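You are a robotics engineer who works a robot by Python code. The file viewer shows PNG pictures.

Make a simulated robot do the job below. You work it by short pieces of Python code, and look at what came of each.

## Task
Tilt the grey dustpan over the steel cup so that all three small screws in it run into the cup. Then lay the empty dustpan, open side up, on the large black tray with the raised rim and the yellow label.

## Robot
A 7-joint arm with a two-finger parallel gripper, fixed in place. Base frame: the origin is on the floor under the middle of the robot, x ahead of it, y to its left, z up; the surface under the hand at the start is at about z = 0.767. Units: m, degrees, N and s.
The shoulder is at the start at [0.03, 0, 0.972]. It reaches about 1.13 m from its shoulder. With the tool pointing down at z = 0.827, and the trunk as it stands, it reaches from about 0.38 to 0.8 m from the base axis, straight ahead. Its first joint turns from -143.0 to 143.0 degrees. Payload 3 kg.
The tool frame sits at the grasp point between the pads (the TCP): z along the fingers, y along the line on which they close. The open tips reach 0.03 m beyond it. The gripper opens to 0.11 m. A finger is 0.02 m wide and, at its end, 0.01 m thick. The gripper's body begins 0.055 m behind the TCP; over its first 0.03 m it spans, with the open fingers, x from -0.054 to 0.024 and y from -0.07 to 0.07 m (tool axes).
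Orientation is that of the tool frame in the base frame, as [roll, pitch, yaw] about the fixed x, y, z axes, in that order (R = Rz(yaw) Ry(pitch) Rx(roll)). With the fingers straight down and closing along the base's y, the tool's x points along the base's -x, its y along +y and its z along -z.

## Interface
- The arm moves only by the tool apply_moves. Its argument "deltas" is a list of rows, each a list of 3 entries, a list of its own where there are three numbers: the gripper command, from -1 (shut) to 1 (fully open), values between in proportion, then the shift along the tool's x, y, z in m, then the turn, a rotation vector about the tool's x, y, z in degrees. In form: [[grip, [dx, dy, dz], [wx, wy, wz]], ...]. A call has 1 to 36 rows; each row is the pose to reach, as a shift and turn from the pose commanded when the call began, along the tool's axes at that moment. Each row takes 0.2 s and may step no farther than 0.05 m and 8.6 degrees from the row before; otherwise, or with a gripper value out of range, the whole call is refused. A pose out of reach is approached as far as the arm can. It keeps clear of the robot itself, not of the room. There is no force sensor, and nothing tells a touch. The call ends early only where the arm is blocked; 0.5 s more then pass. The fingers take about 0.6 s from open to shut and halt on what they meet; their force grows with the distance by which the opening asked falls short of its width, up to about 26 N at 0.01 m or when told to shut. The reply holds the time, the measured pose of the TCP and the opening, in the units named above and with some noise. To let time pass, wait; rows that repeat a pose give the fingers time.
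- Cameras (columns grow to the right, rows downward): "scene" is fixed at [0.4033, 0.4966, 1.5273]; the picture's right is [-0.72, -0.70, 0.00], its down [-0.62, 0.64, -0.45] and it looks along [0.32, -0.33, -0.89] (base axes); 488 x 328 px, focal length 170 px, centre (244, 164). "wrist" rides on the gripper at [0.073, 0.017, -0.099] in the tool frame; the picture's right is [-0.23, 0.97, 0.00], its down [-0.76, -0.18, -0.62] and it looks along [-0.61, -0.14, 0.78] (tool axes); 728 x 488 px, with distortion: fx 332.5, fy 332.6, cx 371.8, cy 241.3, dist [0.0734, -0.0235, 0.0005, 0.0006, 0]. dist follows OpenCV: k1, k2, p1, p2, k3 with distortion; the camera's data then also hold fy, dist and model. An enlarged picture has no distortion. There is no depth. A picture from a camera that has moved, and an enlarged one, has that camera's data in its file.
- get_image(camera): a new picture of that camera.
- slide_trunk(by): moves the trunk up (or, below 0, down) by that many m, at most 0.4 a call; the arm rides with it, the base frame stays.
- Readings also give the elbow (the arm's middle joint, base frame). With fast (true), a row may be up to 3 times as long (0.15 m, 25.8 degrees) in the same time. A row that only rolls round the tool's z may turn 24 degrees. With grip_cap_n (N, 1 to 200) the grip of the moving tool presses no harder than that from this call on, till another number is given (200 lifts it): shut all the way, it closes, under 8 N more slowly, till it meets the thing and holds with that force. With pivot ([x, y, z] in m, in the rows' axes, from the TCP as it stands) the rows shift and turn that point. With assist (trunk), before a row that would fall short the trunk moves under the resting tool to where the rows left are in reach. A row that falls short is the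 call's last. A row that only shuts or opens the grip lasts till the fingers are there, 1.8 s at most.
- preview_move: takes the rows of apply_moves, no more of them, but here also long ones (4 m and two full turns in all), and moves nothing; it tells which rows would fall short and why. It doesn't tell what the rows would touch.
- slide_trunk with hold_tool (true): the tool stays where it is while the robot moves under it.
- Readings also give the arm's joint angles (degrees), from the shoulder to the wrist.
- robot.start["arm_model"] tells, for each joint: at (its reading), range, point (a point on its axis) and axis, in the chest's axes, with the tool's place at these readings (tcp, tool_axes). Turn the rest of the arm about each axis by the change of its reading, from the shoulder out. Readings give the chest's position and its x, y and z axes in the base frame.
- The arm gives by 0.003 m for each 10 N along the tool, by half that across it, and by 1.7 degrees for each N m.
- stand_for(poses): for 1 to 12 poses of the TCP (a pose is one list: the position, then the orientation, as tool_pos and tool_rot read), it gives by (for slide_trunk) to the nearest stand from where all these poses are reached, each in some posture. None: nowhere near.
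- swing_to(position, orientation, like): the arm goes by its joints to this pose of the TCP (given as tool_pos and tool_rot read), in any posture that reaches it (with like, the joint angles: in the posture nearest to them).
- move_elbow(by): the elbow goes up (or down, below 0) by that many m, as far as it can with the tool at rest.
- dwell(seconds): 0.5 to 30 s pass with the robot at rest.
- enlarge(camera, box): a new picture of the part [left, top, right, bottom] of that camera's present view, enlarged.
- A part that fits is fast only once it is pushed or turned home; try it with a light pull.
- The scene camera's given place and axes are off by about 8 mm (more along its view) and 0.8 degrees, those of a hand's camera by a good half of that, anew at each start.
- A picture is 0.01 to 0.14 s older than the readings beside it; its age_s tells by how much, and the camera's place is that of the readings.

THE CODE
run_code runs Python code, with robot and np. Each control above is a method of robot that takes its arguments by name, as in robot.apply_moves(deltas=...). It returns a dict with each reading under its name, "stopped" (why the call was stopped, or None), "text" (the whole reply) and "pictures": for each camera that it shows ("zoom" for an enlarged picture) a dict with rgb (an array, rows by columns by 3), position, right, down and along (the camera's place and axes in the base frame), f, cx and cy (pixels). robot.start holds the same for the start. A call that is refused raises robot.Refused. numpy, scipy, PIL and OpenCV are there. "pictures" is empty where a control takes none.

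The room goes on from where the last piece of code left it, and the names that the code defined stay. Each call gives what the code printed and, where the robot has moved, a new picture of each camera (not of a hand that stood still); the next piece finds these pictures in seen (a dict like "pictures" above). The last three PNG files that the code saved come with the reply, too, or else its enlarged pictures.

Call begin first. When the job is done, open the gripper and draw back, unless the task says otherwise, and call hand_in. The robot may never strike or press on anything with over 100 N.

Request:
begin()

```text
The code runs in /workdir/runs/start0.
time_s: 0.0
tool_pos: [0.5447, -0.0036, 1.2123]
tool_rot: [180.0, -0.1, 180.0]
width: 0.1101
joint angles: [2.8, 7.2, -1.7, 17.5, 3.1, 29.4, -1.7]
elbow: [0.3135, 0.0062, 1.5097]
trunk travel left (down, up): [-0.35, 0.14]
chest position: [0.0005, -0.0004, 1.0554]
chest axes: [[1.0, -0.0002, -0.0005], [0.0002, 1.0, 0.0], [0.0005, 0.0, 1.0]]
at 0 s; pictures: scene, wrist
```

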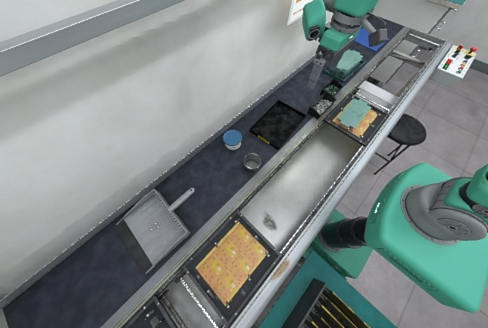

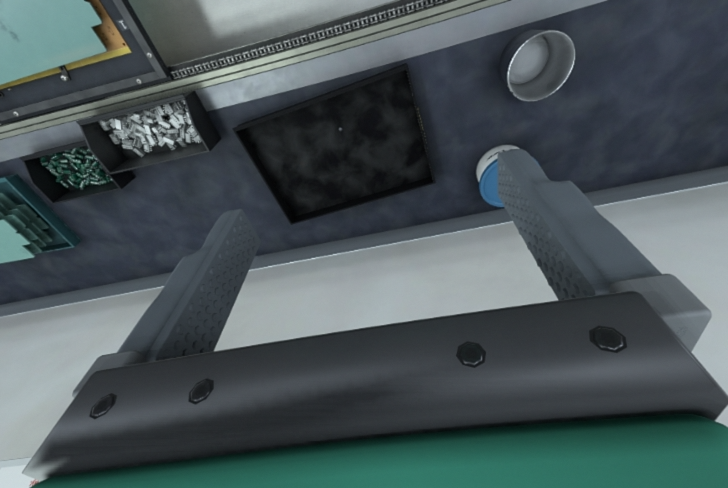

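```python
import numpy as np, cv2
from PIL import Image
print({k:v for k,v in robot.start.items() if k not in('pictures','text')})
for c,p in robot.start['pictures'].items():
    print(c,{k:v for k,v in p.items() if k!='rgb'})
r=robot.enlarge(camera='scene',box=[100,160,220,280]); Image.fromarray(r['pictures']['zoom']['rgb']).save('a.png')
print({k:v for k,v in r['pictures']['zoom'].items() if k!='rgb'}, r['pictures']['zoom']['rgb'].shape)
r=robot.enlarge(camera='scene',box=[205,80,325,200]); Image.fromarray(r['pictures']['zoom']['rgb']).save('b.png')
r=robot.enlarge(camera='scene',box=[80,0,488,328]); Image.fromarray(r['pictures']['zoom']['rgb']).save('c.png')
```

```text
{'stopped': None, 'time_s': 0.0, 'tool_pos': [0.5447, -0.0036, 1.2123], 'tool_rot': [180.0, -0.1, 180.0], 'width': 0.1101, 'joint angles': [2.8, 7.2, -1.7, 17.5, 3.1, 29.4, -1.7], 'elbow': [0.3135, 0.0062, 1.5097], 'trunk travel left (down, up)': [-0.35, 0.14], 'chest position': [0.0005, -0.0004, 1.0554], 'chest axes': [[1.0, -0.0002, -0.0005], [0.0002, 1.0, 0.0], [0.0005, 0.0, 1.0]], 'arm_model': {'at': [2.82, 7.24, -1.69, 17.5, 3.14, 29.43, -1.66], 'range': [[-141.0, 141.0], [-24.0, 37.0], [-36.0, 36.0], [-17.0, 37.0], [-164.0, 164.0], [-39.0, 39.0], [-172.0, 172.0]], 'point': [[0.0295, 0.0, -0.0835], [0.0564, -0.0013, 0.1426], [0.1097, -0.0018, 0.2763], [0.3115, 0.0025, 0.4577], [0.3834, 0.0004, 0.4555], [0.5435, -0.0042, 0.3537], [0.5435, -0.0042, 0.2937]], 'axis': [[0.0005, 0.0, -1.0], [0.1478, 2.9964, 0.0001], [1.8559, -0.0916, -0.7397], [0.1098, 3.9925, -0.2187], [0.9991, -0.0291, -0.03], [0.0874, 2.9987, 0.0], [0.0, 0.0, -1.0]], 'slides': [False, False, False, False, False, False, False], 'tcp': [0.5435, -0.0042, 0.1587], 'tool_axes': [[-1.0, 0.0002, 0.0], [0.0002, 1.0, 0.0], [0.0, 0.0, -1.0]]}}
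scene {'position': array([0.4033, 0.4966, 1.5273]), 'right': array([-0.7174, -0.6966,  0.    ]), 'down': array([-0.621 ,  0.6395, -0.4532]), 'along': array([ 0.3157, -0.3251, -0.8914]), 'f': 170.1, 'cx': 244.0, 'cy': 164.0, 'age_s': 0.054}
wrist {'position': array([0.4713, 0.0137, 1.31  ]), 'right': array([ 2.278e-01,  9.738e-01, -5.000e-04]), 'down': array([ 0.7612, -0.1777,  0.6237]), 'along': array([ 0.6073, -0.1424, -0.7817]), 'f': 332.5, 'cx': 371.8, 'cy': 241.3, 'fy': 332.6, 'dist': array([ 0.0734, -0.0235,  0.0005,  0.0006,  0.    ]), 'model': 'radial', 'age_s': 0.026}
{'position': array([0.4033, 0.4966, 1.5273]), 'right': array([-0.7174, -0.6966,  0.    ]), 'down': array([-0.621 ,  0.6395, -0.4532]), 'along': array([ 0.3157, -0.3251, -0.8914]), 'f': 465.0, 'cx': 473.6, 'cy': 10.9, 'age_s': 0.054} (328, 488, 3)
at 0 s; pictures: a.png, b.png, c.png
```

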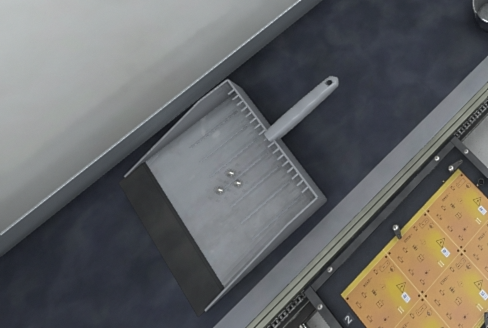

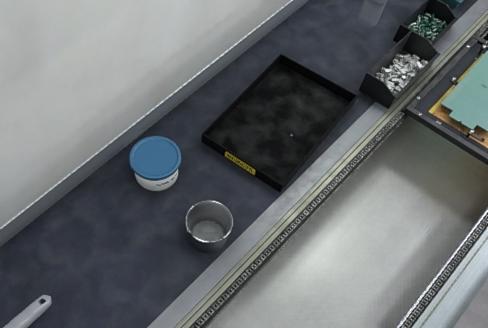

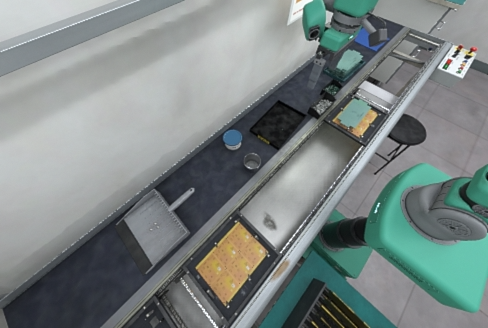

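```python
from scipy.spatial.transform import Rotation as Rot
def ray(p,u,v):
    if 'dist' in p and p.get('dist') is not None:
        K=np.array([[p['f'],0,p['cx']],[0,p.get('fy',p['f']),p['cy']],[0,0,1]])
        x,y=cv2.undistortPoints(np.array([[[u,v]]],float),K,np.array(p['dist']))[0,0]
    else:
        x,y=(u-p['cx'])/p['f'],(v-p['cy'])/p['f']
    d=x*np.array(p['right'])+y*np.array(p['down'])+np.array(p['along'])
    return np.array(p['position']),d/np.linalg.norm(d)
def onz(p,u,v,z):
    o,d=ray(p,u,v); return o+d*(z-o[2])/d[2]
def tri(*obs):
    A=np.zeros((3,3));b=np.zeros(3);rs=[]
    for p,u,v in obs:
        o,d=ray(p,u,v);M=np.eye(3)-np.outer(d,d);A+=M;b+=M@o;rs.append((o,M))
    X=np.linalg.solve(A,b)
    return X.round(4),[round(float(np.linalg.norm(M@(X-o))),4) for o,M in rs]
def proj(p,X):
    X=np.atleast_2d(X)-np.array(p['position'])
    c=np.stack([X@p['right'],X@p['down'],X@p['along']],1)
    K=np.array([[p['f'],0,p['cx']],[0,p.get('fy',p['f']),p['cy']],[0,0,1]])
    return cv2.projectPoints(c,np.zeros(3),np.zeros(3),K,np.array(p.get('dist',np.zeros(5)),float))[0][:,0]
def zoom(cam,box,name=None):
    r=robot.enlarge(camera=cam,box=box);p=r['pictures']['zoom']
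    if name: Image.fromarray(p['rgb']).save(name)
    return p
np.set_printoptions(precision=4,suppress=True)
S0=robot.start['pictures']['scene'];W0=robot.start['pictures']['wrist']
za=zoom('scene',[100,160,220,280]);zb=zoom('scene',[205,80,325,200])
print('cup rim',tri((zb,209,221),(W0,541,65)))
print('tray c',tri((zb,281,56),(W0,292,222)),tri((zb,202,138),(W0,433,182)),tri((zb,281,188),(W0,407,65)),tri((zb,356,96),(W0,234,128)))
print('dot',tri((zb,291,135),(W0,340,129)))
for n,(u,v) in dict(hend=(333,81),hroot=(272,135),c1=(228,80),c2=(326,199),l1=(122,180),l2=(205,312),s=(230,180)).items():
    print(n,onz(za,u,v,0.767),onz(za,u,v,0.80))
```

```text
cup rim (array([0.6253, 0.2034, 0.8265]), [0.0097, 0.0097])
tray c (array([ 0.8077, -0.2237,  0.7845]), [0.008, 0.008]) (array([0.7857, 0.0539, 0.775 ]), [0.0055, 0.0055]) (array([0.5918, 0.0388, 0.7829]), [0.0086, 0.0086]) (array([ 0.6168, -0.2361,  0.7946]), [0.0101, 0.0101])
dot (array([ 0.6611, -0.0824,  0.7684]), [0.0085, 0.0085])
hend [0.7511 0.4823 0.767 ] [0.736  0.4829 0.8   ]
hroot [0.7495 0.6074 0.767 ] [0.7345 0.6026 0.8   ]
c1 [0.881  0.6059 0.767 ] [0.8602 0.6012 0.8   ]
c2 [0.61  0.606 0.767] [0.601  0.6013 0.8   ]
l1 [0.8585 0.8091 0.767 ] [0.8387 0.7956 0.8   ]
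l2 [0.6138 0.8119 0.767 ] [0.6046 0.7982 0.8   ]
s [0.7385 0.6927 0.767 ] [0.724  0.6842 0.8   ]
at 0 s; pictures: 005_zoom.png, 006_zoom.png
```

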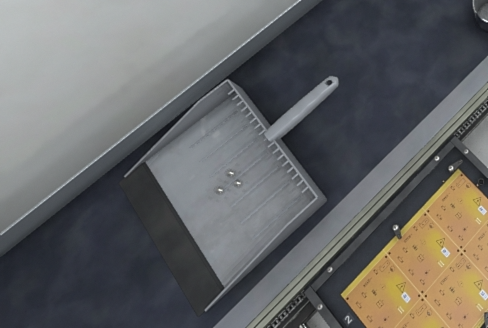

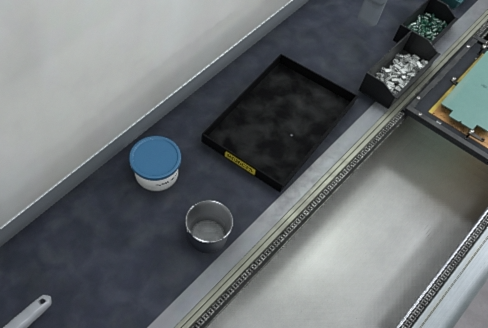

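```python
for uv in [(0,303),(150,185),(300,72),(110,328),(250,183),(0,45),(170,0),(0,75),(200,0)]:
    print(uv,onz(S0,*uv,0.767),ray(S0,*uv)[1])
st={'last':robot.start,'grip':1.0}
def Rm(rpy): return Rot.from_euler('xyz',rpy,degrees=True).as_matrix()
def rpy(R): return Rot.from_matrix(R).as_euler('xyz',degrees=True)
def cur():
    r=st['last']; return np.array(r['tool_pos']),Rm(r['tool_rot'])
def show(r):
    print({k:r[k] for k in ('time_s','tool_pos','tool_rot','width','joint angles','elbow','stopped','trunk travel left (down, up)') if k in r})
def upd(r,v=True):
    st['last']=r
    if v: show(r)
    return r
def rows_for(poses,p0,R0,grip):
    return [[grip,(R0.T@(p-p0)).tolist(),Rot.from_matrix(R0.T@R).as_rotvec(degrees=True).tolist()] for p,R in poses]
def interp(p0,R0,p1,R1,ds=0.03,da=6,smooth=True):
    rv=Rot.from_matrix(R0.T@R1).as_rotvec()
    k=1.5 if smooth else 1
    n=int(max(1,np.ceil(k*np.linalg.norm(p1-p0)/ds),np.ceil(k*np.degrees(np.linalg.norm(rv))/da)))
    out=[]
    for i in range(1,n+1):
        t=i/n; s=3*t*t-2*t**3 if smooth else t
        out.append((p0+(p1-p0)*s,R0@Rot.from_rotvec(rv*s).as_matrix()))
    return out
def run(poses,grip=None,v=True,**kw):
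    if grip is not None: st['grip']=grip
    p0,R0=st.get('cmd') or cur()
    for i in range(0,len(poses),36):
        ch=poses[i:i+36]
        r=robot.apply_moves(deltas=rows_for(ch,p0,R0,st['grip']),**kw)
        upd(r,False)
        p0,R0=ch[-1]; st['cmd']=(p0,R0)
        p,R=cur()
        if r['stopped'] or np.linalg.norm(p-p0)>0.01:
            print('STOP/short',r['text']); st['cmd']=None; break
    if v: show(r)
    return r
def goto(p,R=None,ds=0.04,da=7,**kw):
    p0,R0=st.get('cmd') or cur()
    if R is None: R=R0
    R=np.array(R,float)
    if R.shape==(3,): R=Rm(R)
    return run(interp(p0,R0,np.array(p,float),R,ds,da),**kw)
def prev(poses):
    p0,R0=st.get('cmd') or cur()
    poses=[(np.array(p,float),Rm(R) if np.array(R).shape==(3,) else R) for p,R in poses]
    r=robot.preview_move(deltas=rows_for(poses,p0,R0,st['grip'])); print(r['text']); return r
def img(cam='wrist',name=None):
    p=robot.get_image(camera=cam)['pictures'][cam]
    if name: Image.fromarray(p['rgb']).save(name)
    return p
prev([([0.55,0.5,1.15],[180,0,180])])
prev([([0.6,0.6,1.1],[180,0,180])])
prev([([0.73,0.52,0.82],[180,0,180])])
prev([([0.73,0.52,0.82],[180,0,-90])])
```

```text
(0, 303) [0.9078 1.2177 0.767 ] [ 0.4338  0.62   -0.6537]
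(150, 185) [0.9133 0.608  0.767 ] [ 0.553   0.1208 -0.8244]
(300, 72) [ 0.892  -0.5625  0.767 ] [ 0.351  -0.7607 -0.5461]
(110, 328) [0.5648 0.9775 0.767 ] [ 0.1767  0.5262 -0.8318]
(250, 183) [0.5817 0.272  0.767 ] [ 0.2195 -0.2764 -0.9356]
(0, 45) [2.7586 0.7968 0.767 ] [ 0.9447  0.1204 -0.305 ]
(170, 0) [ 2.4553 -0.5718  0.767 ] [ 0.8426 -0.4387 -0.3122]
(0, 75) [2.3436 0.8912 0.767 ] [ 0.9148  0.186  -0.3585]
(200, 0) [ 2.2436 -0.7774  0.767 ] [ 0.7785 -0.5389 -0.3216]
would fall short: row 1 (row 1: joint 6 at its end (1 is at the shoulder); short by 0.021 m and 0.0 degrees; the last pose is in reach with the trunk moved by 0.05 m; with assist the robot looks for a place from which the rows are in reach)
would fall short: row 1 (row 1: joint 6 at its end (1 is at the shoulder); short by 0.145 m and 0.0 degrees; no clear posture reaches the last pose from here; it does with the tool turned by [30.0, 0.0, 0.0] degrees about the base axes; with assist the robot looks for a place from which the rows are in reach)
would fall short: row 1 (row 1: the arm can't take that pose from this posture; short by 0.152 m and 0.0 degrees; no clear posture reaches the last pose from here; it does with the tool turned by [21.0, -21.0, 0.0] degrees about the base axes; with assist the robot looks for a place from which the rows are in reach)
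would fall short: row 1 (row 1: the arm can't take that pose from this posture; short by 0.151 m and 20.0 degrees; no clear posture reaches the last pose from here; it does with the tool turned by [21.0, -21.0, 0.0] degrees about the base axes; with assist the robot looks for a place from which the rows are in reach)
at 0 s; pictures: scene, wrist
```

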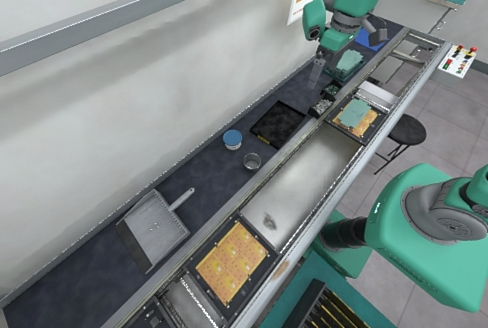

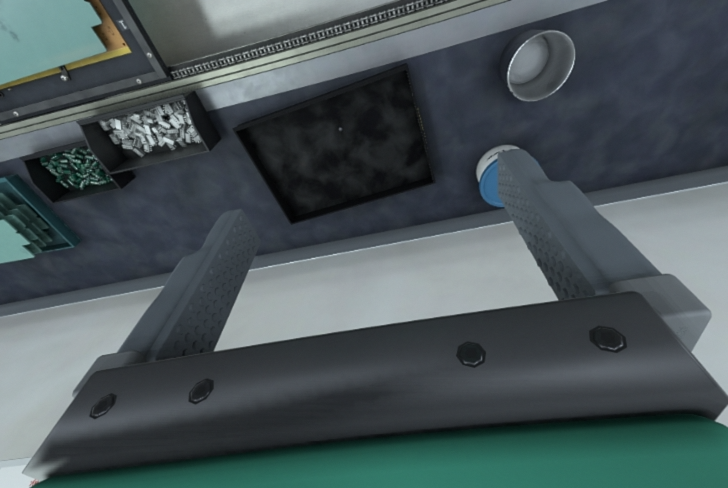

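```python
AM=robot.start['arm_model']
q_at=np.array(AM['at']);QR=np.array(AM['range']);PT=np.array(AM['point']);AX=np.array(AM['axis'])
CH0=np.array(robot.start['chest position'])
def fk(q,trunk=0,full=False):
    R=np.eye(3);t=np.zeros(3);pts=[]
    for i in range(7):
        pts.append(R@PT[i]+t+CH0+[0,0,trunk])
        Ri=Rot.from_rotvec(AX[i]*np.radians(q[i]-q_at[i])).as_matrix()
        t=t+R@(PT[i]-Ri@PT[i]);R=R@Ri
    p=R@np.array(AM['tcp'])+t+CH0+[0,0,trunk]
    Rt=R@np.array(AM['tool_axes']).T
    return (p,Rt,np.array(pts)) if full else (p,Rt)
from scipy.optimize import least_squares
def ik(p,R,q0,trunk=0,freetrunk=False):
    def f(x):
        pp,RR=fk(x[:7],x[7] if freetrunk else trunk)
        return np.r_[(pp-p)*10,Rot.from_matrix(R.T@RR).as_rotvec()*2,(x[:7]-q0)*np.linalg.norm(AX,axis=1)*1e-4,(x[7]-trunk)*0.02]
    lo=np.r_[QR[:,0],-0.35];hi=np.r_[QR[:,1],0.14]
    x0=np.clip(np.r_[q0,trunk],lo+1e-3,hi-1e-3)
    s=least_squares(f,x0,bounds=(lo,hi),x_scale=[1]*7+[0.01])
    e=f(s.x)
    return s.x[:7],s.x[7],np.linalg.norm(e[:3])/10,np.degrees(np.linalg.norm(e[3:6])/2)
Rv=Rot.from_euler('z',35,degrees=True).as_matrix()@Rm([180,0,180])
print(ik(np.array([0.55,0.42,1.1]),Rv,q_at))
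prev([([0.55,0.42,1.1],Rv)])
```

```text
(array([-33.4168,  18.7155,  -3.5734,   3.8233,   4.2066,  36.1135,
         5.6745]), np.float64(0.0), np.float64(8.302230990418105e-06), np.float64(0.002463275255641019))
every row is in reach
at 0 s; pictures: scene, wrist
```

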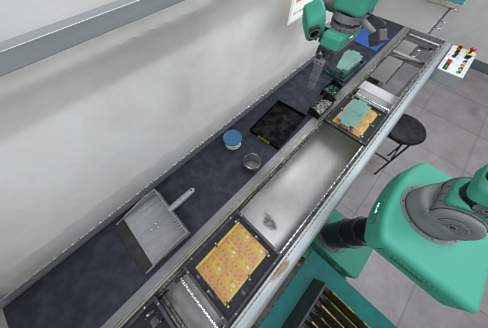

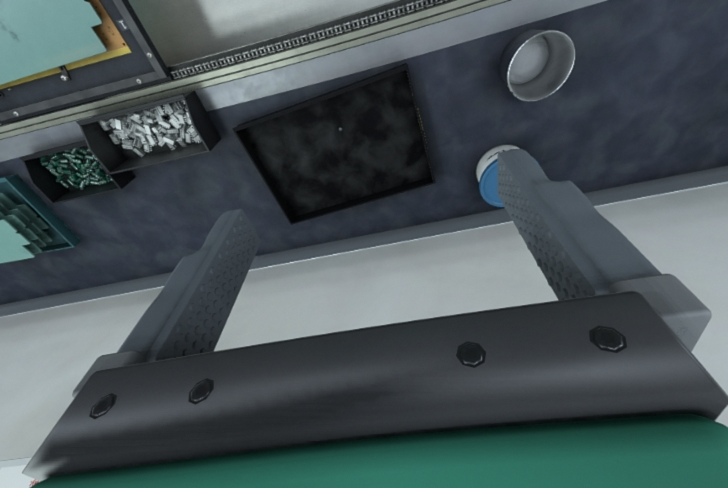

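```python
def Rz(a): return Rot.from_euler('z',a,degrees=True).as_matrix()
def Rx(a): return Rot.from_euler('x',a,degrees=True).as_matrix()
def Ry(a): return Rot.from_euler('y',a,degrees=True).as_matrix()
RD=Rm([180,0,180])
goto([0.64,-0.08,1.0],RD); W1=img('wrist','a.png')
print(fk(st['last']['joint angles'])[0])
goto([0.60,0.18,1.0],Rz(15)@RD); W2=img('wrist','b.png')
print(fk(st['last']['joint angles'])[0])
goto([0.58,0.45,1.03],Rz(40)@RD); W3=img('wrist')
print(fk(st['last']['joint angles'])[0])
```

```text
{'time_s': 3.1, 'tool_pos': [0.6378, -0.0811, 1.0019], 'tool_rot': [180.0, -0.1, 180.0], 'width': 0.1101, 'joint angles': [6.9, 15.1, 0.5, 17.5, -0.8, 21.6, -7.3], 'elbow': [0.4405, -0.0554, 1.3744], 'stopped': None, 'trunk travel left (down, up)': [-0.35, 0.14]}
[ 0.5831 -0.0708  1.0021]
{'time_s': 5.6, 'tool_pos': [0.5994, 0.1782, 1.0014], 'tool_rot': [179.9, 0.1, -164.9], 'width': 0.1101, 'joint angles': [-11.3, 14.1, -5.6, 18.7, 9.3, 20.8, -0.5], 'elbow': [0.4132, 0.1301, 1.3813], 'stopped': None, 'trunk travel left (down, up)': [-0.35, 0.14]}
[0.5464 0.1628 1.0113]
{'time_s': 8.2, 'tool_pos': [0.579, 0.4499, 1.0306], 'tool_rot': [-179.7, -0.1, -140.2], 'width': 0.1101, 'joint angles': [-21.4, 21.7, -11.9, 4.7, 9.5, 31.3, 4.2], 'elbow': [0.4057, 0.2872, 1.315], 'stopped': None, 'trunk travel left (down, up)': [-0.35, 0.14]}
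[0.551  0.4097 0.969 ]
at 8 s; pictures: scene, wrist, a.png, b.png
```

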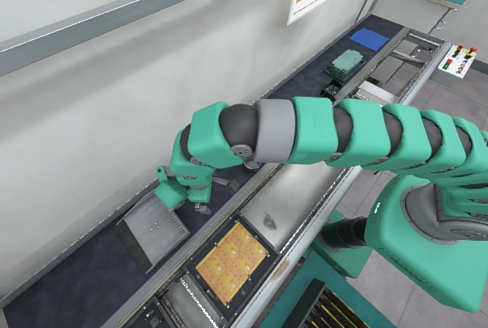

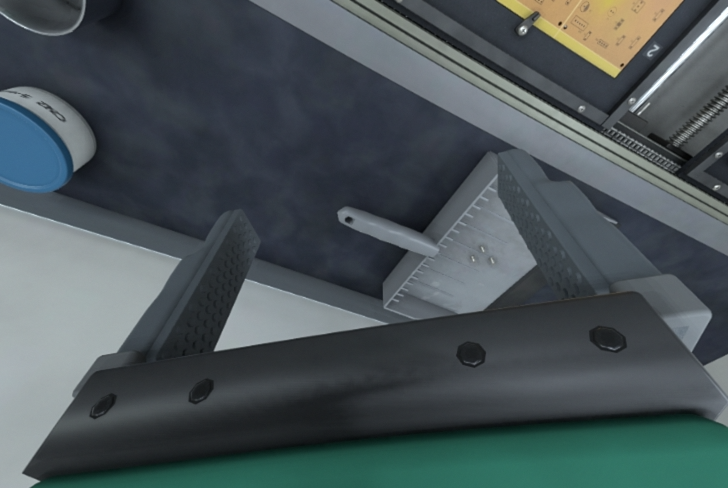

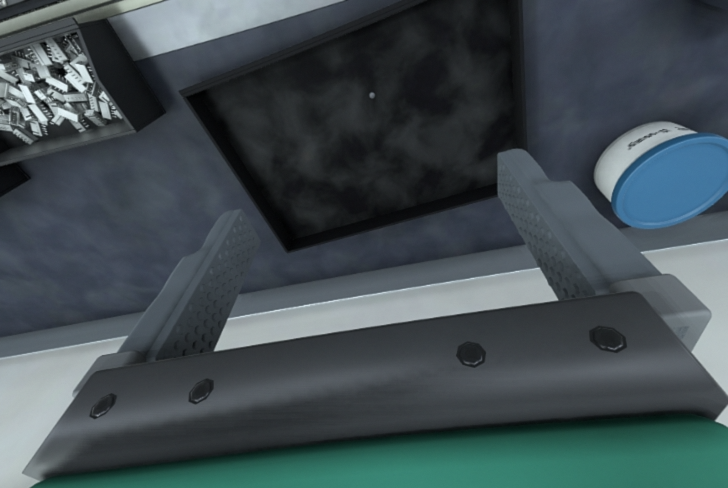

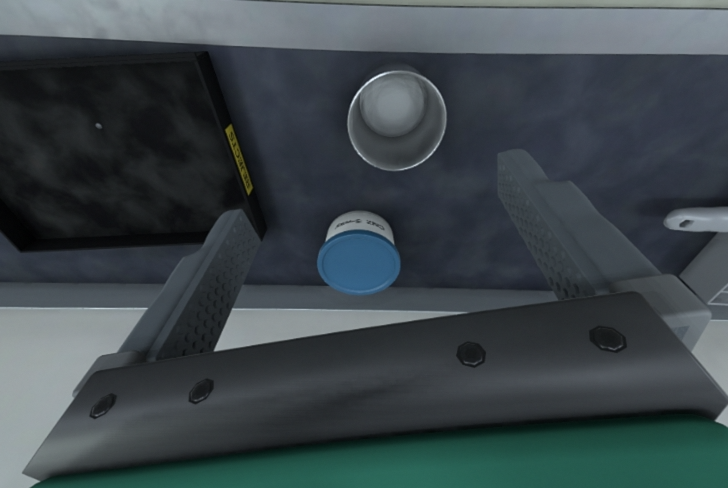

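```python
Z3=zoom('wrist',[320,130,620,330],'a.png')
prev([([0.66,0.55,1.0],Rz(60)@Ry(-20)@RD)])
prev([([0.70,0.62,1.0],Rz(50)@Ry(-30)@RD)])
prev([([0.66,0.55,1.0],Rz(40)@Ry(-20)@Rz(50)@RD)])
print((Rz(60)@Ry(-20)@RD)[:,2])
```

```text
every row is in reach
would fall short: row 1 (row 1: the arm can't take that pose from this posture; short by 0.072 m and 10.0 degrees; no clear posture reaches the last pose from here; it does with the tool turned by [14.0, 0.0, 5.0] degrees about the base axes; with assist the robot looks for a place from which the rows are in reach)
every row is in reach
[ 0.171   0.2962 -0.9397]
at 8 s; pictures: scene, wrist, a.png
```

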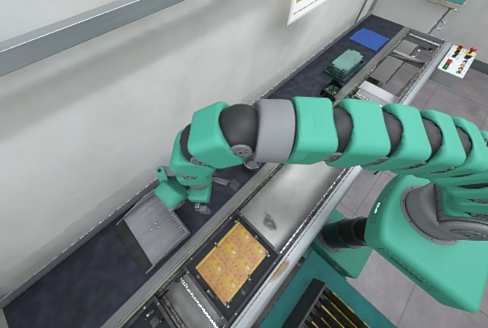

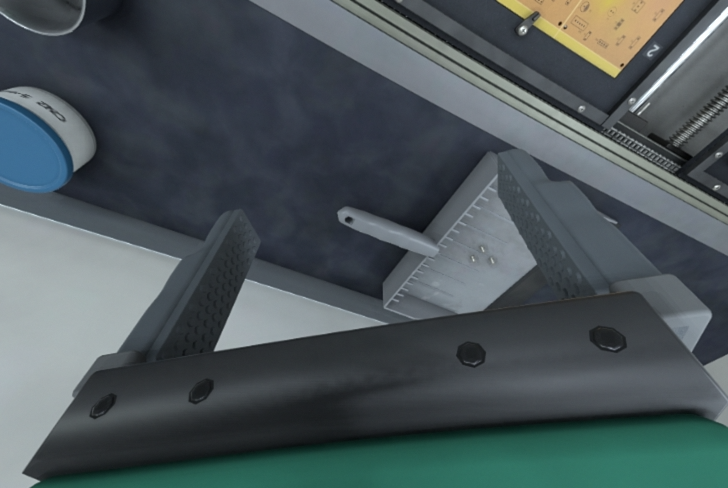

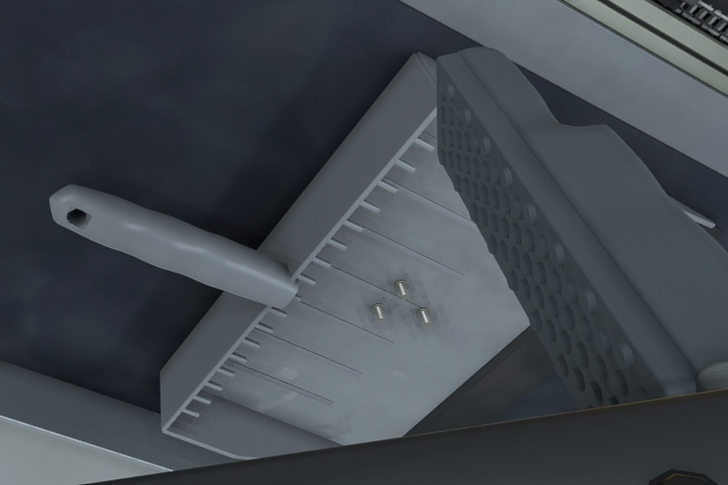

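```python
goto([0.66,0.55,1.0],Rz(40)@Ry(-20)@Rz(50)@RD); W4=img('wrist','a.png')
goto([0.67,0.60,1.0],Rz(42)@Ry(-28)@Rz(-20)@RD); W5=img('wrist')
```

```text
{'time_s': 11.2, 'tool_pos': [0.6594, 0.5488, 0.9993], 'tool_rot': [-164.3, 12.7, -88.4], 'width': 0.1101, 'joint angles': [-24.5, 29.9, -11.6, -5.0, -2.6, 30.2, -42.7], 'elbow': [0.4357, 0.3258, 1.1937], 'stopped': None, 'trunk travel left (down, up)': [-0.35, 0.14]}
{'time_s': 14.6, 'tool_pos': [0.6696, 0.6007, 1.0019], 'tool_rot': [169.8, 26.3, -160.1], 'width': 0.1101, 'joint angles': [-41.0, 31.4, -1.8, -6.8, -1.6, 28.2, 22.0], 'elbow': [0.4171, 0.3611, 1.1702], 'stopped': None, 'trunk travel left (down, up)': [-0.35, 0.14]}
at 15 s; pictures: scene, wrist, a.png
```

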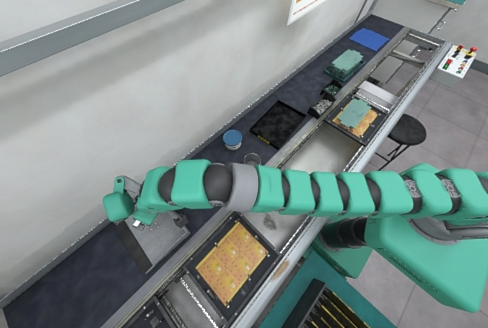

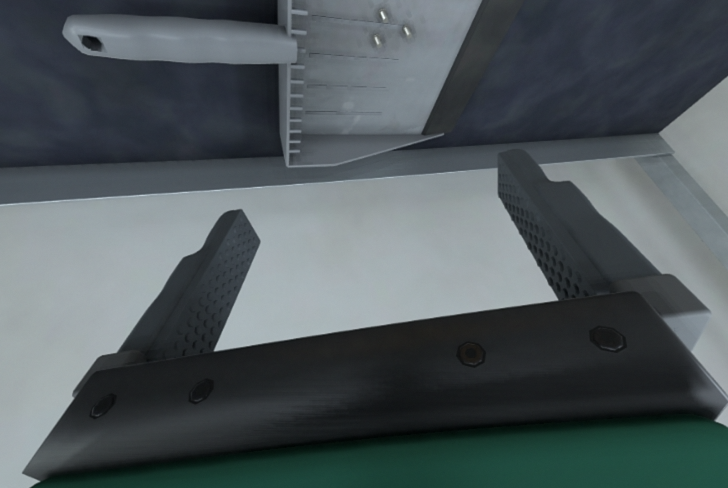

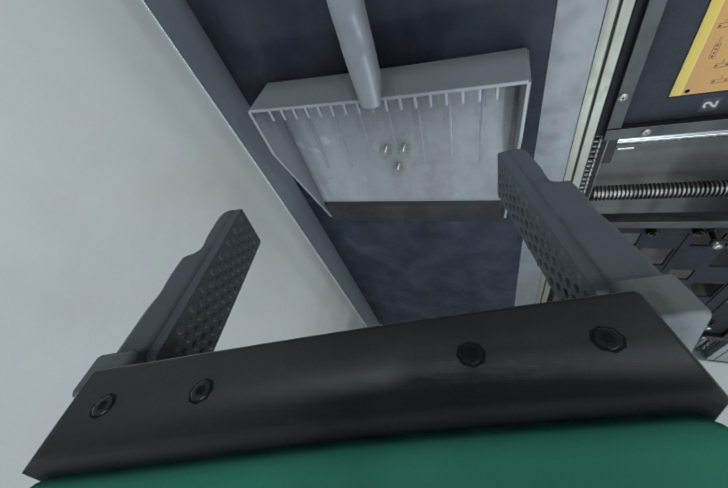

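```python
Z5=zoom('wrist',[40,0,460,190],'a.png')
print('back top far',tri((Z3,163,431),(W4,249,112),(W5,287,166)), tri((Z3,163,431),(W4,249,112),(W5,287,166),(za,228,80)))
print('back bot far',tri((Z3,161,372),(W4,266,83)))
print('back top near',tri((W4,531,82),(za,326,199)))
print('back bot near',tri((Z3,418,53),(W4,527,48)))
print('screwA',tri((Z3,402,289),(W4,404,148),(W5,383,16)))
print('screwB',tri((Z3,379,312),(W4,386,149),(W5,378,41)))
print('screwC',tri((Z3,424,316),(W4,398,166),(W5,407,31)))
print('hole',tri((Z3,77,217),(W5,92,43),(W2,686,222)),tri((Z3,77,217),(W5,92,43),(za,330,83)))
print('hroot',tri((Z3,291,297),(W4,371,107),(W5,297,50)))
print('lip far',tri((W4,331,217),(W5,444,133)),tri((W4,331,217),(W5,444,133),(za,122,180)))
print('lip near',tri((W4,506,217),(Z3,714,225)),tri((W4,506,217),(za,205,312),(Z3,714,225)))
print('dot',tri((W0,340,129),(W1,372,95),(W2,99,126)))
print('tray far right',tri((W0,292,222),(W1,287,252),(W2,20,251)))
print('tray near right',tri((W0,234,128),(W1,179,91)))
print('tray near left',tri((W0,407,65),(W2,197,53)))
print('tray far left',tri((W0,433,182),(W2,262,240)))
print('cup',tri((W0,541,65),(W2,397,120)))
print('tub',tri((W1,672,181),(W2,359,263),(zb,156,158)))
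```

```text
back top far (array([0.8298, 0.5948, 0.821 ]), [0.0011, 0.0019, 0.001]) (array([0.8459, 0.6003, 0.8084]), [0.0042, 0.0038, 0.0049, 0.0078])
back bot far (array([0.8559, 0.6092, 0.743 ]), [0.0007, 0.0007])
back top near (array([0.5938, 0.5976, 0.8287]), [0.0006, 0.0006])
back bot near (array([0.5933, 0.6085, 0.7612]), [0.0007, 0.0007])
screwA (array([0.7035, 0.6773, 0.7838]), [0.002, 0.0012, 0.0011])
screwB (array([0.7243, 0.6785, 0.7813]), [0.0018, 0.0012, 0.001])
screwC (array([0.7154, 0.7031, 0.7811]), [0.002, 0.0016, 0.0012])
hole (array([0.7098, 0.4867, 0.8274]), [0.001, 0.0017, 0.0015]) (array([0.7171, 0.4874, 0.8244]), [0.0049, 0.0043, 0.0078])
hroot (array([0.7123, 0.6041, 0.8205]), [0.0018, 0.0021, 0.0012])
lip far (array([0.8369, 0.7944, 0.7762]), [0.0019, 0.0019]) (array([0.8542, 0.8106, 0.761 ]), [0.0052, 0.0049, 0.0067])
lip near (array([0.598 , 0.8124, 0.7669]), [0.0006, 0.0006]) (array([0.6018, 0.8052, 0.7756]), [0.0042, 0.0094, 0.0055])
dot (array([ 0.6519, -0.0831,  0.7688]), [0.001, 0.0019, 0.0014])
tray far right (array([ 0.7942, -0.22  ,  0.7932]), [0.0028, 0.0031, 0.001])
tray near right (array([ 0.6005, -0.2245,  0.8216]), [0.0018, 0.0018])
tray near left (array([0.5818, 0.0378, 0.7894]), [0.0001, 0.0001])
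tray far left (array([0.7734, 0.0538, 0.7879]), [0.0014, 0.0014])
cup (array([0.6135, 0.1995, 0.8326]), [0.0001, 0.0001])
tub (array([0.789 , 0.1718, 0.8141]), [0.0081, 0.0035, 0.0108])
at 15 s; pictures: a.png
```

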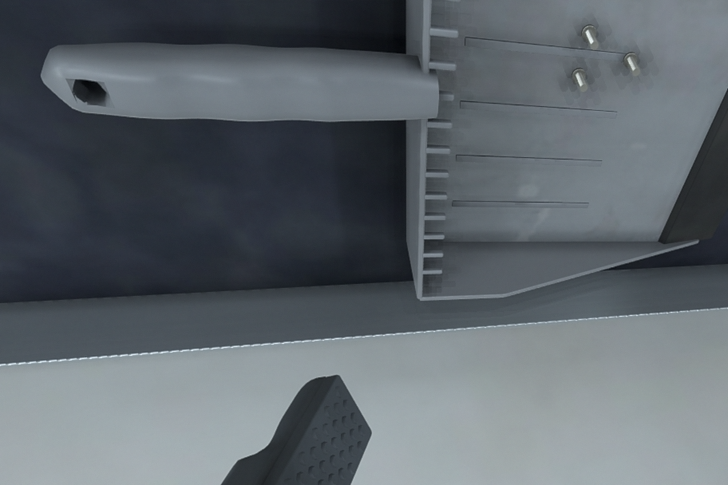

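```python
def G(tilt,roll=0,flip=False,yaw=0):
    # tool down, camera on the -y side (or +y if flip), fingers leaning to +y by tilt, to +x by roll
    return Rz(yaw)@Ry(-roll)@Rx(tilt)@Rz(-90 if flip else 90)@RD
def sf(poses):
    r=robot.stand_for(poses=[list(map(float,p))+list(map(float,rpy(R))) for p,R in poses]); return r
print(G(30))
r=sf([([0.711,0.56,0.82],G(30))]);print(r)
for y in (0.53,0.565):
  for t in (20,30,35,40,45,50,60):
    print(y,t,[sf([([0.711,y,0.82],G(t,ro))])['text'][:60] for ro in (0,10,20)])
```

```text
[[-0.    -1.    -0.   ]
 [-0.866  0.     0.5  ]
 [-0.5    0.    -0.866]]
{'stopped': None, 'text': 'by: None', 'by': None, 'pictures': {}}
0.53 20 ['by: None', 'by: None', 'by: 0.0']
0.53 30 ['by: None', 'by: 0.0', 'by: 0.0']
0.53 35 ['by: None', 'by: 0.0', 'by: 0.0']
0.53 40 ['by: None', 'by: 0.0', 'by: 0.0']
0.53 45 ['by: -0.1', 'by: 0.0', 'by: 0.0']
0.53 50 ['by: -0.1', 'by: 0.0', 'by: 0.0']
0.53 60 ['by: 0.0', 'by: 0.0', 'by: 0.0']
0.565 20 ['by: None', 'by: None', 'by: -0.1']
0.565 30 ['by: None', 'by: None', 'by: 0.0']
0.565 35 ['by: None', 'by: None', 'by: 0.0']
0.565 40 ['by: None', 'by: -0.1', 'by: 0.0']
0.565 45 ['by: None', 'by: 0.0', 'by: 0.0']
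0.565 50 ['by: None', 'by: 0.0', 'by: 0.0']
0.565 60 ['by: -0.1', 'by: 0.0', 'by: 0.0']
at 15 s; pictures: scene, wrist
```

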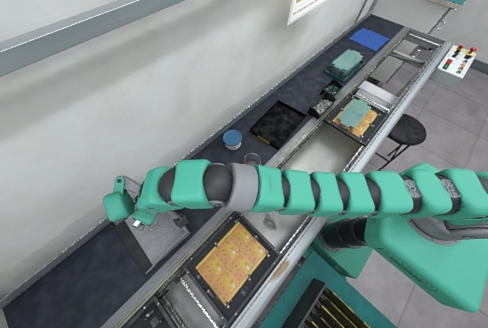

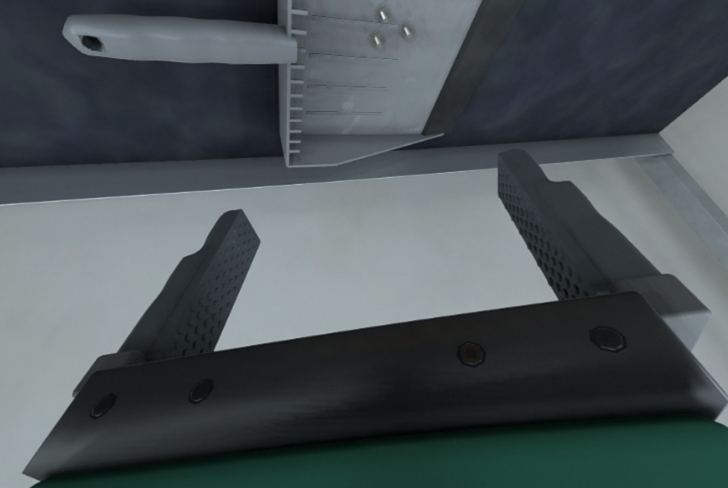

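```python
goto([0.70,0.46,0.98],G(30),assist=None) if False else None
prev([([0.70,0.44,0.95],G(35))])
for y in (0.49,0.50,0.51):
  print(y,[(t,sf([([0.711,y,0.82],G(t))])['by']) for t in (25,30,35,40,45)])
for y in (0.38,0.40,0.42,0.44,0.46):
  print(y,[(t,sf([([0.711,y,0.82],G(t))])['by']) for t in (10,15,20,25,30)])
zoom('scene',[90,160,190,240],'a.png');
```

```text
every row is in reach
0.49 [(25, None), (30, None), (35, 0.0), (40, 0.0), (45, 0.0)]
0.5 [(25, None), (30, None), (35, -0.1), (40, 0.0), (45, 0.0)]
0.51 [(25, None), (30, None), (35, None), (40, -0.1), (45, 0.0)]
0.38 [(10, 0.0), (15, 0.0), (20, 0.0), (25, 0.0), (30, 0.0)]
0.4 [(10, 0.0), (15, 0.0), (20, 0.0), (25, 0.0), (30, 0.0)]
0.42 [(10, None), (15, 0.0), (20, 0.0), (25, 0.0), (30, 0.0)]
0.44 [(10, None), (15, None), (20, 0.0), (25, 0.0), (30, 0.0)]
0.46 [(10, None), (15, None), (20, None), (25, 0.0), (30, 0.0)]
at 15 s; pictures: scene, wrist, a.png
```

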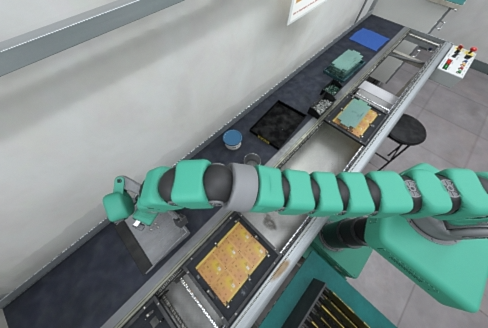

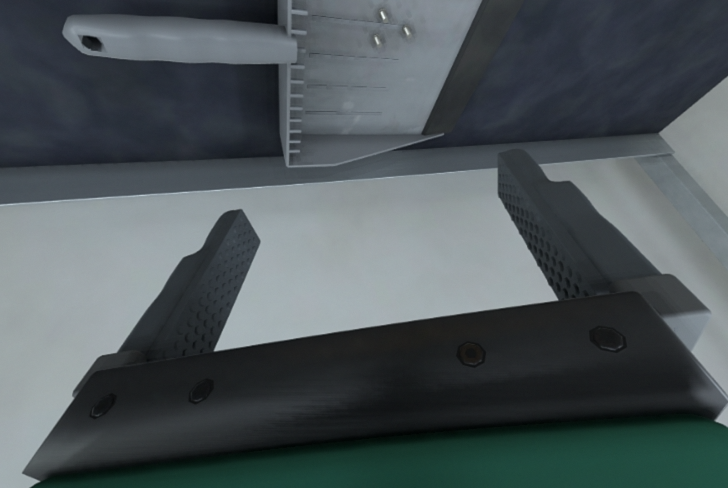

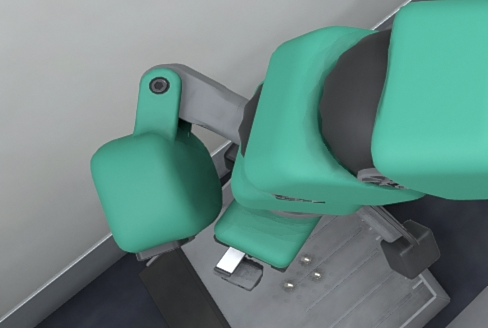

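```python
Sa=zoom('scene',[90,160,190,240]); Pa=cur(); qa=st['last']['joint angles']
for z in (1.1,1.15,1.2,1.25): print(z,onz(Sa,157,195,z),onz(Sa,160,86,z),onz(Sa,410,250,z))
print(proj(Sa,Pa[0]+Pa[1]@np.array([0.073,0.017,-0.099])),proj(Sa,Pa[0]+Pa[1]@np.array([0,0,-0.135])),proj(Sa,Pa[0]+Pa[1]@np.array([0,0,-0.195])))
goto([0.66,0.44,0.98],G(35)); W6=img('wrist'); Sb=zoom('scene',[130,110,280,230],'a.png'); Pb=cur()
```

```text
1.1 [0.6937 0.6456 1.1   ] [0.7586 0.6099 1.1   ] [0.5571 0.5577 1.1   ]
1.15 [0.6597 0.6282 1.15  ] [0.717  0.5967 1.15  ] [0.5391 0.5505 1.15  ]
1.2 [0.6258 0.6108 1.2   ] [0.6754 0.5834 1.2   ] [0.5211 0.5434 1.2   ]
1.25 [0.5918 0.5933 1.25  ] [0.6338 0.5702 1.25  ] [0.5031 0.5362 1.25  ]
[[416.058  254.7988]] [[331.1211 164.7173]] [[340.7682 139.9592]]
{'time_s': 18.2, 'tool_pos': [0.6605, 0.4394, 0.9825], 'tool_rot': [179.7, 35.2, -90.2], 'width': 0.1101, 'joint angles': [18.6, 31.4, -28.9, -4.5, 23.4, 27.7, -49.7], 'elbow': [0.4873, 0.1355, 1.1584], 'stopped': None, 'trunk travel left (down, up)': [-0.35, 0.14]}
at 18 s; pictures: scene, wrist, a.png
```

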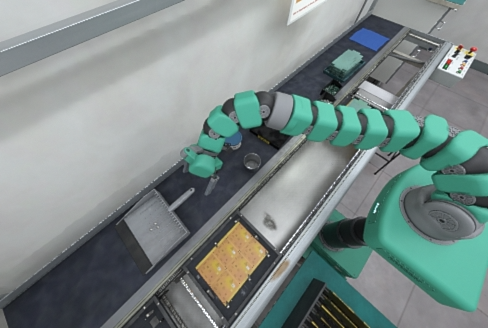

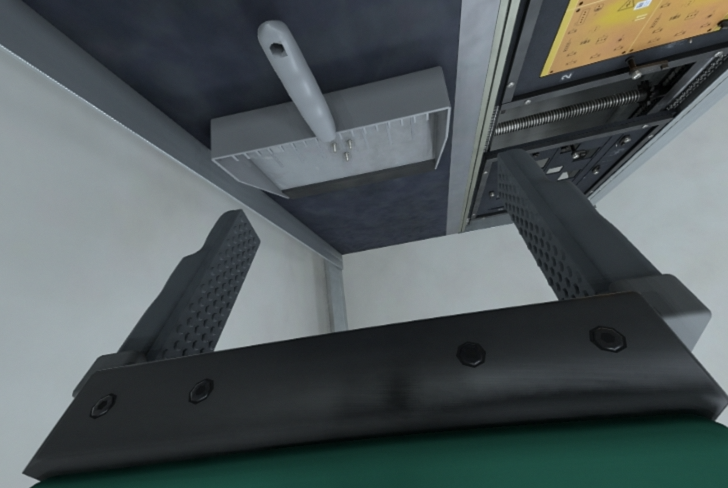

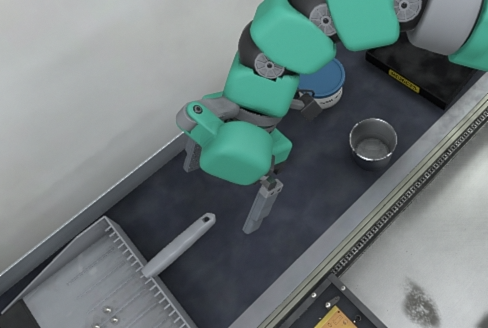

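```python
def intool(p,P):
    t,R=P; q=dict(p); q['position']=R.T@(np.array(p['position'])-t)
    for k in('right','down','along'): q[k]=R.T@np.array(p[k])
    return q
print('pod',tri((intool(Sa,Pa),157,195),(intool(Sb,Pb),238,152)))
print('bolt',tri((intool(Sa,Pa),160,86),(intool(Sb,Pb),198,109)))
print('cam',tri((intool(Sa,Pa),410,250),(intool(Sb,Pb),308,105)))
Z6=zoom('wrist',[190,10,480,210],'a.png')
print('hole',tri((Z3,77,217),(Z5,89,92),(W6,277,48),(W2,686,222)))
print('back top far',tri((Z3,163,431),(W4,249,112),(Z5,420,299),(W6,212,159)))
print('back top near',tri((W4,531,82),(W6,451,107)))
print('lip far',tri((W4,331,217),(Z5,698,241),(W6,289,198)))
print('lip near',tri((W4,506,217),(Z3,714,225),(W6,436,169)))
```

```text
pod (array([-0.07  ,  0.046 , -0.1207]), [0.0066, 0.0066])
bolt (array([-0.0971,  0.0044, -0.1506]), [0.0039, 0.0039])
cam (array([ 0.0635,  0.0158, -0.1251]), [0.0051, 0.0051])
hole (array([0.7099, 0.4867, 0.8275]), [0.001, 0.0016, 0.0005, 0.0016])
back top far (array([0.833 , 0.5961, 0.8179]), [0.0013, 0.0017, 0.0011, 0.0006])
back top near (array([0.5917, 0.606 , 0.8146]), [0.0011, 0.0011])
lip far (array([0.837 , 0.7942, 0.7758]), [0.0023, 0.0012, 0.0011])
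lip near (array([0.5973, 0.8072, 0.7717]), [0.0012, 0.0006, 0.0007])
at 18 s; pictures: a.png
```

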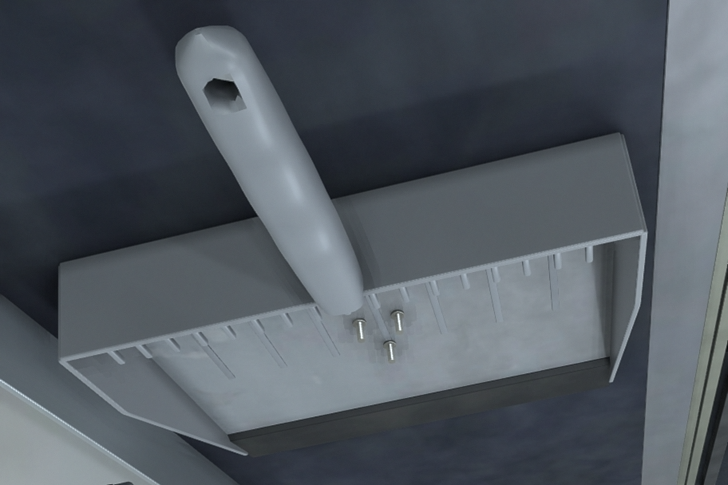

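```python
def tangent_fit(obs,y):
    # each obs: picture, two pixel points along an outline edge; the edge plane cut at y gives a line in xz
    L=[]
    for p,a,b in obs:
        o,d1=ray(p,*a);_,d2=ray(p,*b);n=np.cross(d1,d2);n/=np.linalg.norm(n)
        L.append((n,o))
    def f(x):
        c=np.array([x[0],y,x[1]])
        return [abs(n@(c-o))-np.hypot(x[2]*n[0],x[3]*n[2]) for n,o in L]
    s=least_squares(f,[0.711,0.815,0.012,0.009]);return s.x,np.round(s.fun,4),[np.round(n,2) for n,o in L]
obs=[(Z5,(100,44),(380,52)),(Z5,(100,113),(380,121)),(Z6,(181,80),(305,285)),(Z6,(255,55),(355,255)),(Z3,(85,186),(275,260)),(Z3,(80,236),(255,300))]
for y in (0.49,0.53,0.57,0.6): print(y,*tangent_fit(obs,y)[:2])
print(tangent_fit(obs,y)[2])
print('end',tri((Z5,42,73),(Z6,197,35),(Z3,51,196)))
print('cup rim',[onz(W2,*uv,0.8326) for uv in [(348,120),(446,120),(397,70),(397,170)]])
```

```text
0.49 [0.7102 0.8209 0.0098 0.0128] [-0.001   0.0001 -0.      0.0002  0.0008 -0.0001]
0.53 [0.711  0.818  0.0103 0.0128] [-0.0008  0.0006 -0.0001  0.0001  0.0007 -0.0006]
0.57 [0.7118 0.815  0.0107 0.0129] [-0.0006  0.0011 -0.0001  0.0001  0.0005 -0.001 ]
0.6 [0.7125 0.8128 0.0111 0.0129] [-0.0004  0.0015 -0.0001  0.0001  0.0003 -0.0014]
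[array([0.87, 0.03, 0.49]), array([0.83, 0.  , 0.56]), array([ 0.93, -0.  ,  0.37]), array([0.96, 0.01, 0.28]), array([0.85, 0.02, 0.52]), array([0.82, 0.03, 0.57])]
end (array([0.7091, 0.4736, 0.8224]), [0.0005, 0.0014, 0.0012])
cup rim [array([0.6148, 0.1608, 0.8326]), array([0.6126, 0.2382, 0.8326]), array([0.5785, 0.1966, 0.8326]), array([0.6565, 0.2031, 0.8326])]
at 18 s; pictures: none, as the robot has not moved
```

```python
Rg1=G(40,yaw=-1.2); pg1=np.array([0.7104,0.500,0.8205])
prev([(pg1-0.07*Rg1[:,2],Rg1),(pg1,Rg1),(pg1+[0,-0.13,0],Rg1)])
goto(pg1-0.06*Rg1[:,2]+[0,0,0.02],Rg1,grip=0.1,ds=0.03)
W7=img('wrist')
print(proj(W7,[[0.7099,0.4867,0.8275],[0.7091,0.4736,0.8224],[0.833,0.5961,0.8179],[0.5917,0.606,0.8146]]))
zoom('scene',[150,130,270,230],'a.png');
```

```text
every row is in reach
{'time_s': 19.9, 'tool_pos': [0.7083, 0.4614, 0.8881], 'tool_rot': [179.9, 39.8, -91.1], 'width': 0.06, 'joint angles': [2.0, 32.0, -17.0, -1.4, 31.5, 23.2, -63.2], 'elbow': [0.5181, 0.1638, 1.1062], 'stopped': None, 'trunk travel left (down, up)': [-0.345, 0.145]}
[[360.3393 124.5135]
 [353.7019  97.9644]
 [249.2281 214.5915]
 [543.0111 151.8275]]
at 20 s; pictures: scene, wrist, a.png
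```

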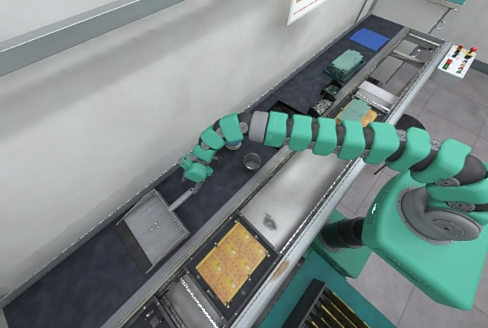

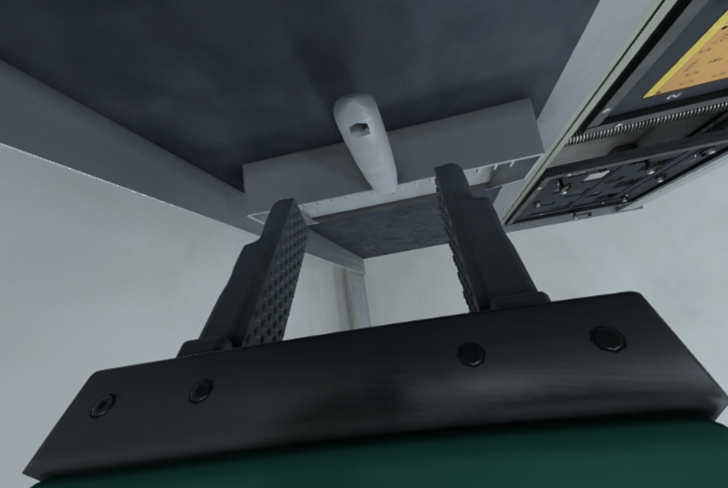

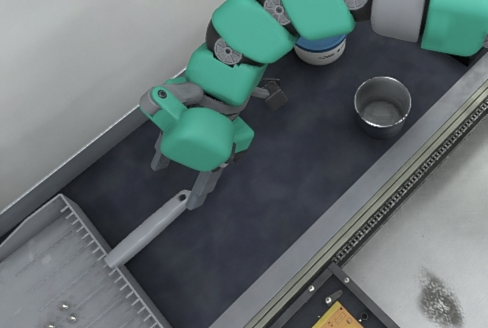

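```python
p,R=cur()
print(proj(W7,[p+R@np.array(v) for v in [(0.01,-0.03,0.03),(-0.01,-0.03,0.03),(0.01,0.03,0.03),(-0.01,0.03,0.03),(0,0,0)]]))
goto(pg1,Rg1,ds=0.015)
W8=img('wrist'); zoom('scene',[150,140,230,220],'a.png');
p,R=cur()
print(proj(W8,[[0.7099,0.4867,0.8275],[0.7091,0.4736,0.8224],[0.7123,0.604,0.8205],p]))
```

```text
[[299.1282 187.803 ]
 [314.671  224.444 ]
 [438.369  158.0121]
 [443.0471 199.3854]
 [371.8429 235.6111]]
{'time_s': 22.0, 'tool_pos': [0.7102, 0.4999, 0.8209], 'tool_rot': [-179.9, 39.7, -91.2], 'width': 0.06, 'joint angles': [-17.3, 31.8, -5.6, 0.3, 36.3, 22.0, -70.5], 'elbow': [0.514, 0.2135, 1.0618], 'stopped': None, 'trunk travel left (down, up)': [-0.335, 0.155]}
[[366.866  249.3538]
 [357.5942 224.7317]
 [398.4732 267.55  ]
 [370.9943 237.7908]]
at 22 s; pictures: scene, wrist, a.png
```

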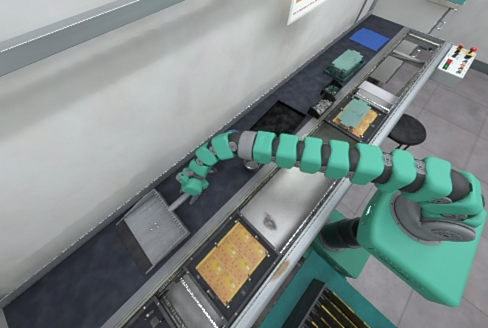

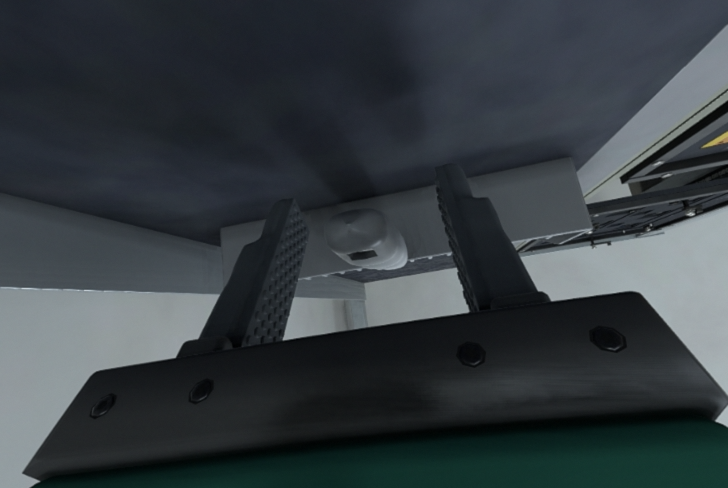

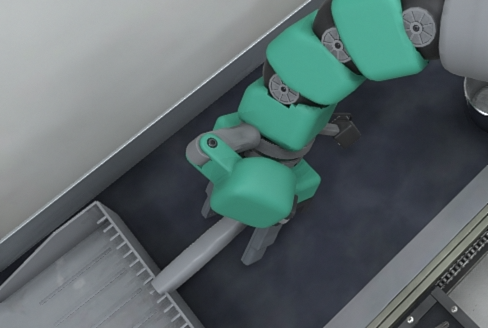

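```python
def grip_ramp(gs,**kw):
    r=robot.apply_moves(deltas=[[g,[0,0,0],[0,0,0]] for g in gs],**kw); st['grip']=gs[-1]; return upd(r)
grip_ramp([-0.1,-0.3,-0.42,-0.5,-0.56,-0.62,-0.7,-0.8,-1,-1])
w=st['last']['width']
if 0.012<w<0.03:
    goto(pg1+[-0.002,-0.13,0.001],Rg1,ds=0.012)
zoom('scene',[130,120,270,260],'a.png');
```

```text
{'time_s': 24.8, 'tool_pos': [0.7104, 0.4996, 0.8204], 'tool_rot': [-179.9, 40.1, -91.2], 'width': 0.0217, 'joint angles': [-16.9, 31.9, -5.8, 0.3, 36.6, 22.0, -70.8], 'elbow': [0.5131, 0.2169, 1.0611], 'stopped': None, 'trunk travel left (down, up)': [-0.305, 0.185]}
{'time_s': 28.5, 'tool_pos': [0.7092, 0.3684, 0.822], 'tool_rot': [-180.0, 40.1, -91.2], 'width': 0.0217, 'joint angles': [1.2, 26.6, -12.4, 8.6, 50.0, 19.0, -90.6], 'elbow': [0.5193, 0.1223, 1.1262], 'stopped': None, 'trunk travel left (down, up)': [-0.305, 0.185]}
at 29 s; pictures: scene, wrist, a.png
```

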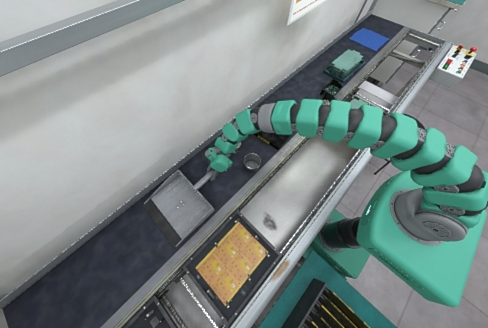

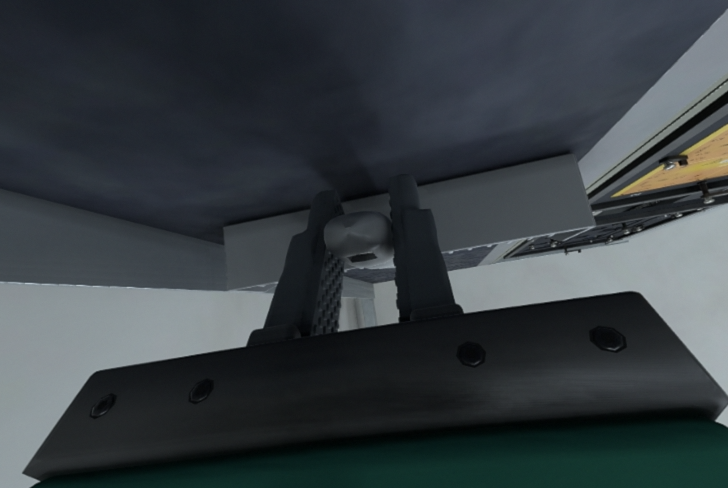

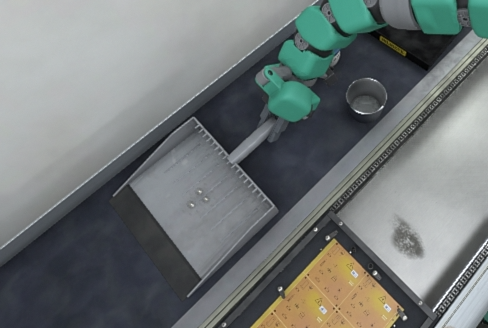

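```python
p0,R0=st['cmd']; goto(p0-[0,0,0.0012],ds=0.01,v=False)
grip_ramp([-0.62,-0.55,-0.4,-0.2,0.1,0.3,0.3])
p0,R0=st['cmd']
goto(p0+[0,0,0.10],ds=0.025,v=False)
prev([([0.70,0.52,0.98],G(18,roll=12))])
goto([0.70,0.50,0.98],G(20,roll=10),grip=1.0)
W9=img('wrist')
```

```text
{'time_s': 31.0, 'tool_pos': [0.7078, 0.3686, 0.822], 'tool_rot': [-179.9, 40.0, -91.1], 'width': 0.0718, 'joint angles': [1.3, 26.6, -12.4, 8.6, 49.8, 18.9, -90.5], 'elbow': [0.5193, 0.1223, 1.1262], 'stopped': None, 'trunk travel left (down, up)': [-0.305, 0.185]}
would fall short: row 1 (row 1: the arm can't take that pose from this posture; short by 0.008 m and 1.0 degrees; the last pose is in reach with the trunk moved by 0.05 m; with assist the robot looks for a place from which the rows are in reach)
{'time_s': 34.3, 'tool_pos': [0.7006, 0.4982, 0.9807], 'tool_rot': [-169.5, 19.9, -86.6], 'width': 0.1099, 'joint angles': [-23.9, 28.3, -5.9, -3.4, 11.7, 29.5, -53.9], 'elbow': [0.4739, 0.2667, 1.178], 'stopped': None, 'trunk travel left (down, up)': [-0.305, 0.185]}
at 34 s; pictures: scene, wrist
```

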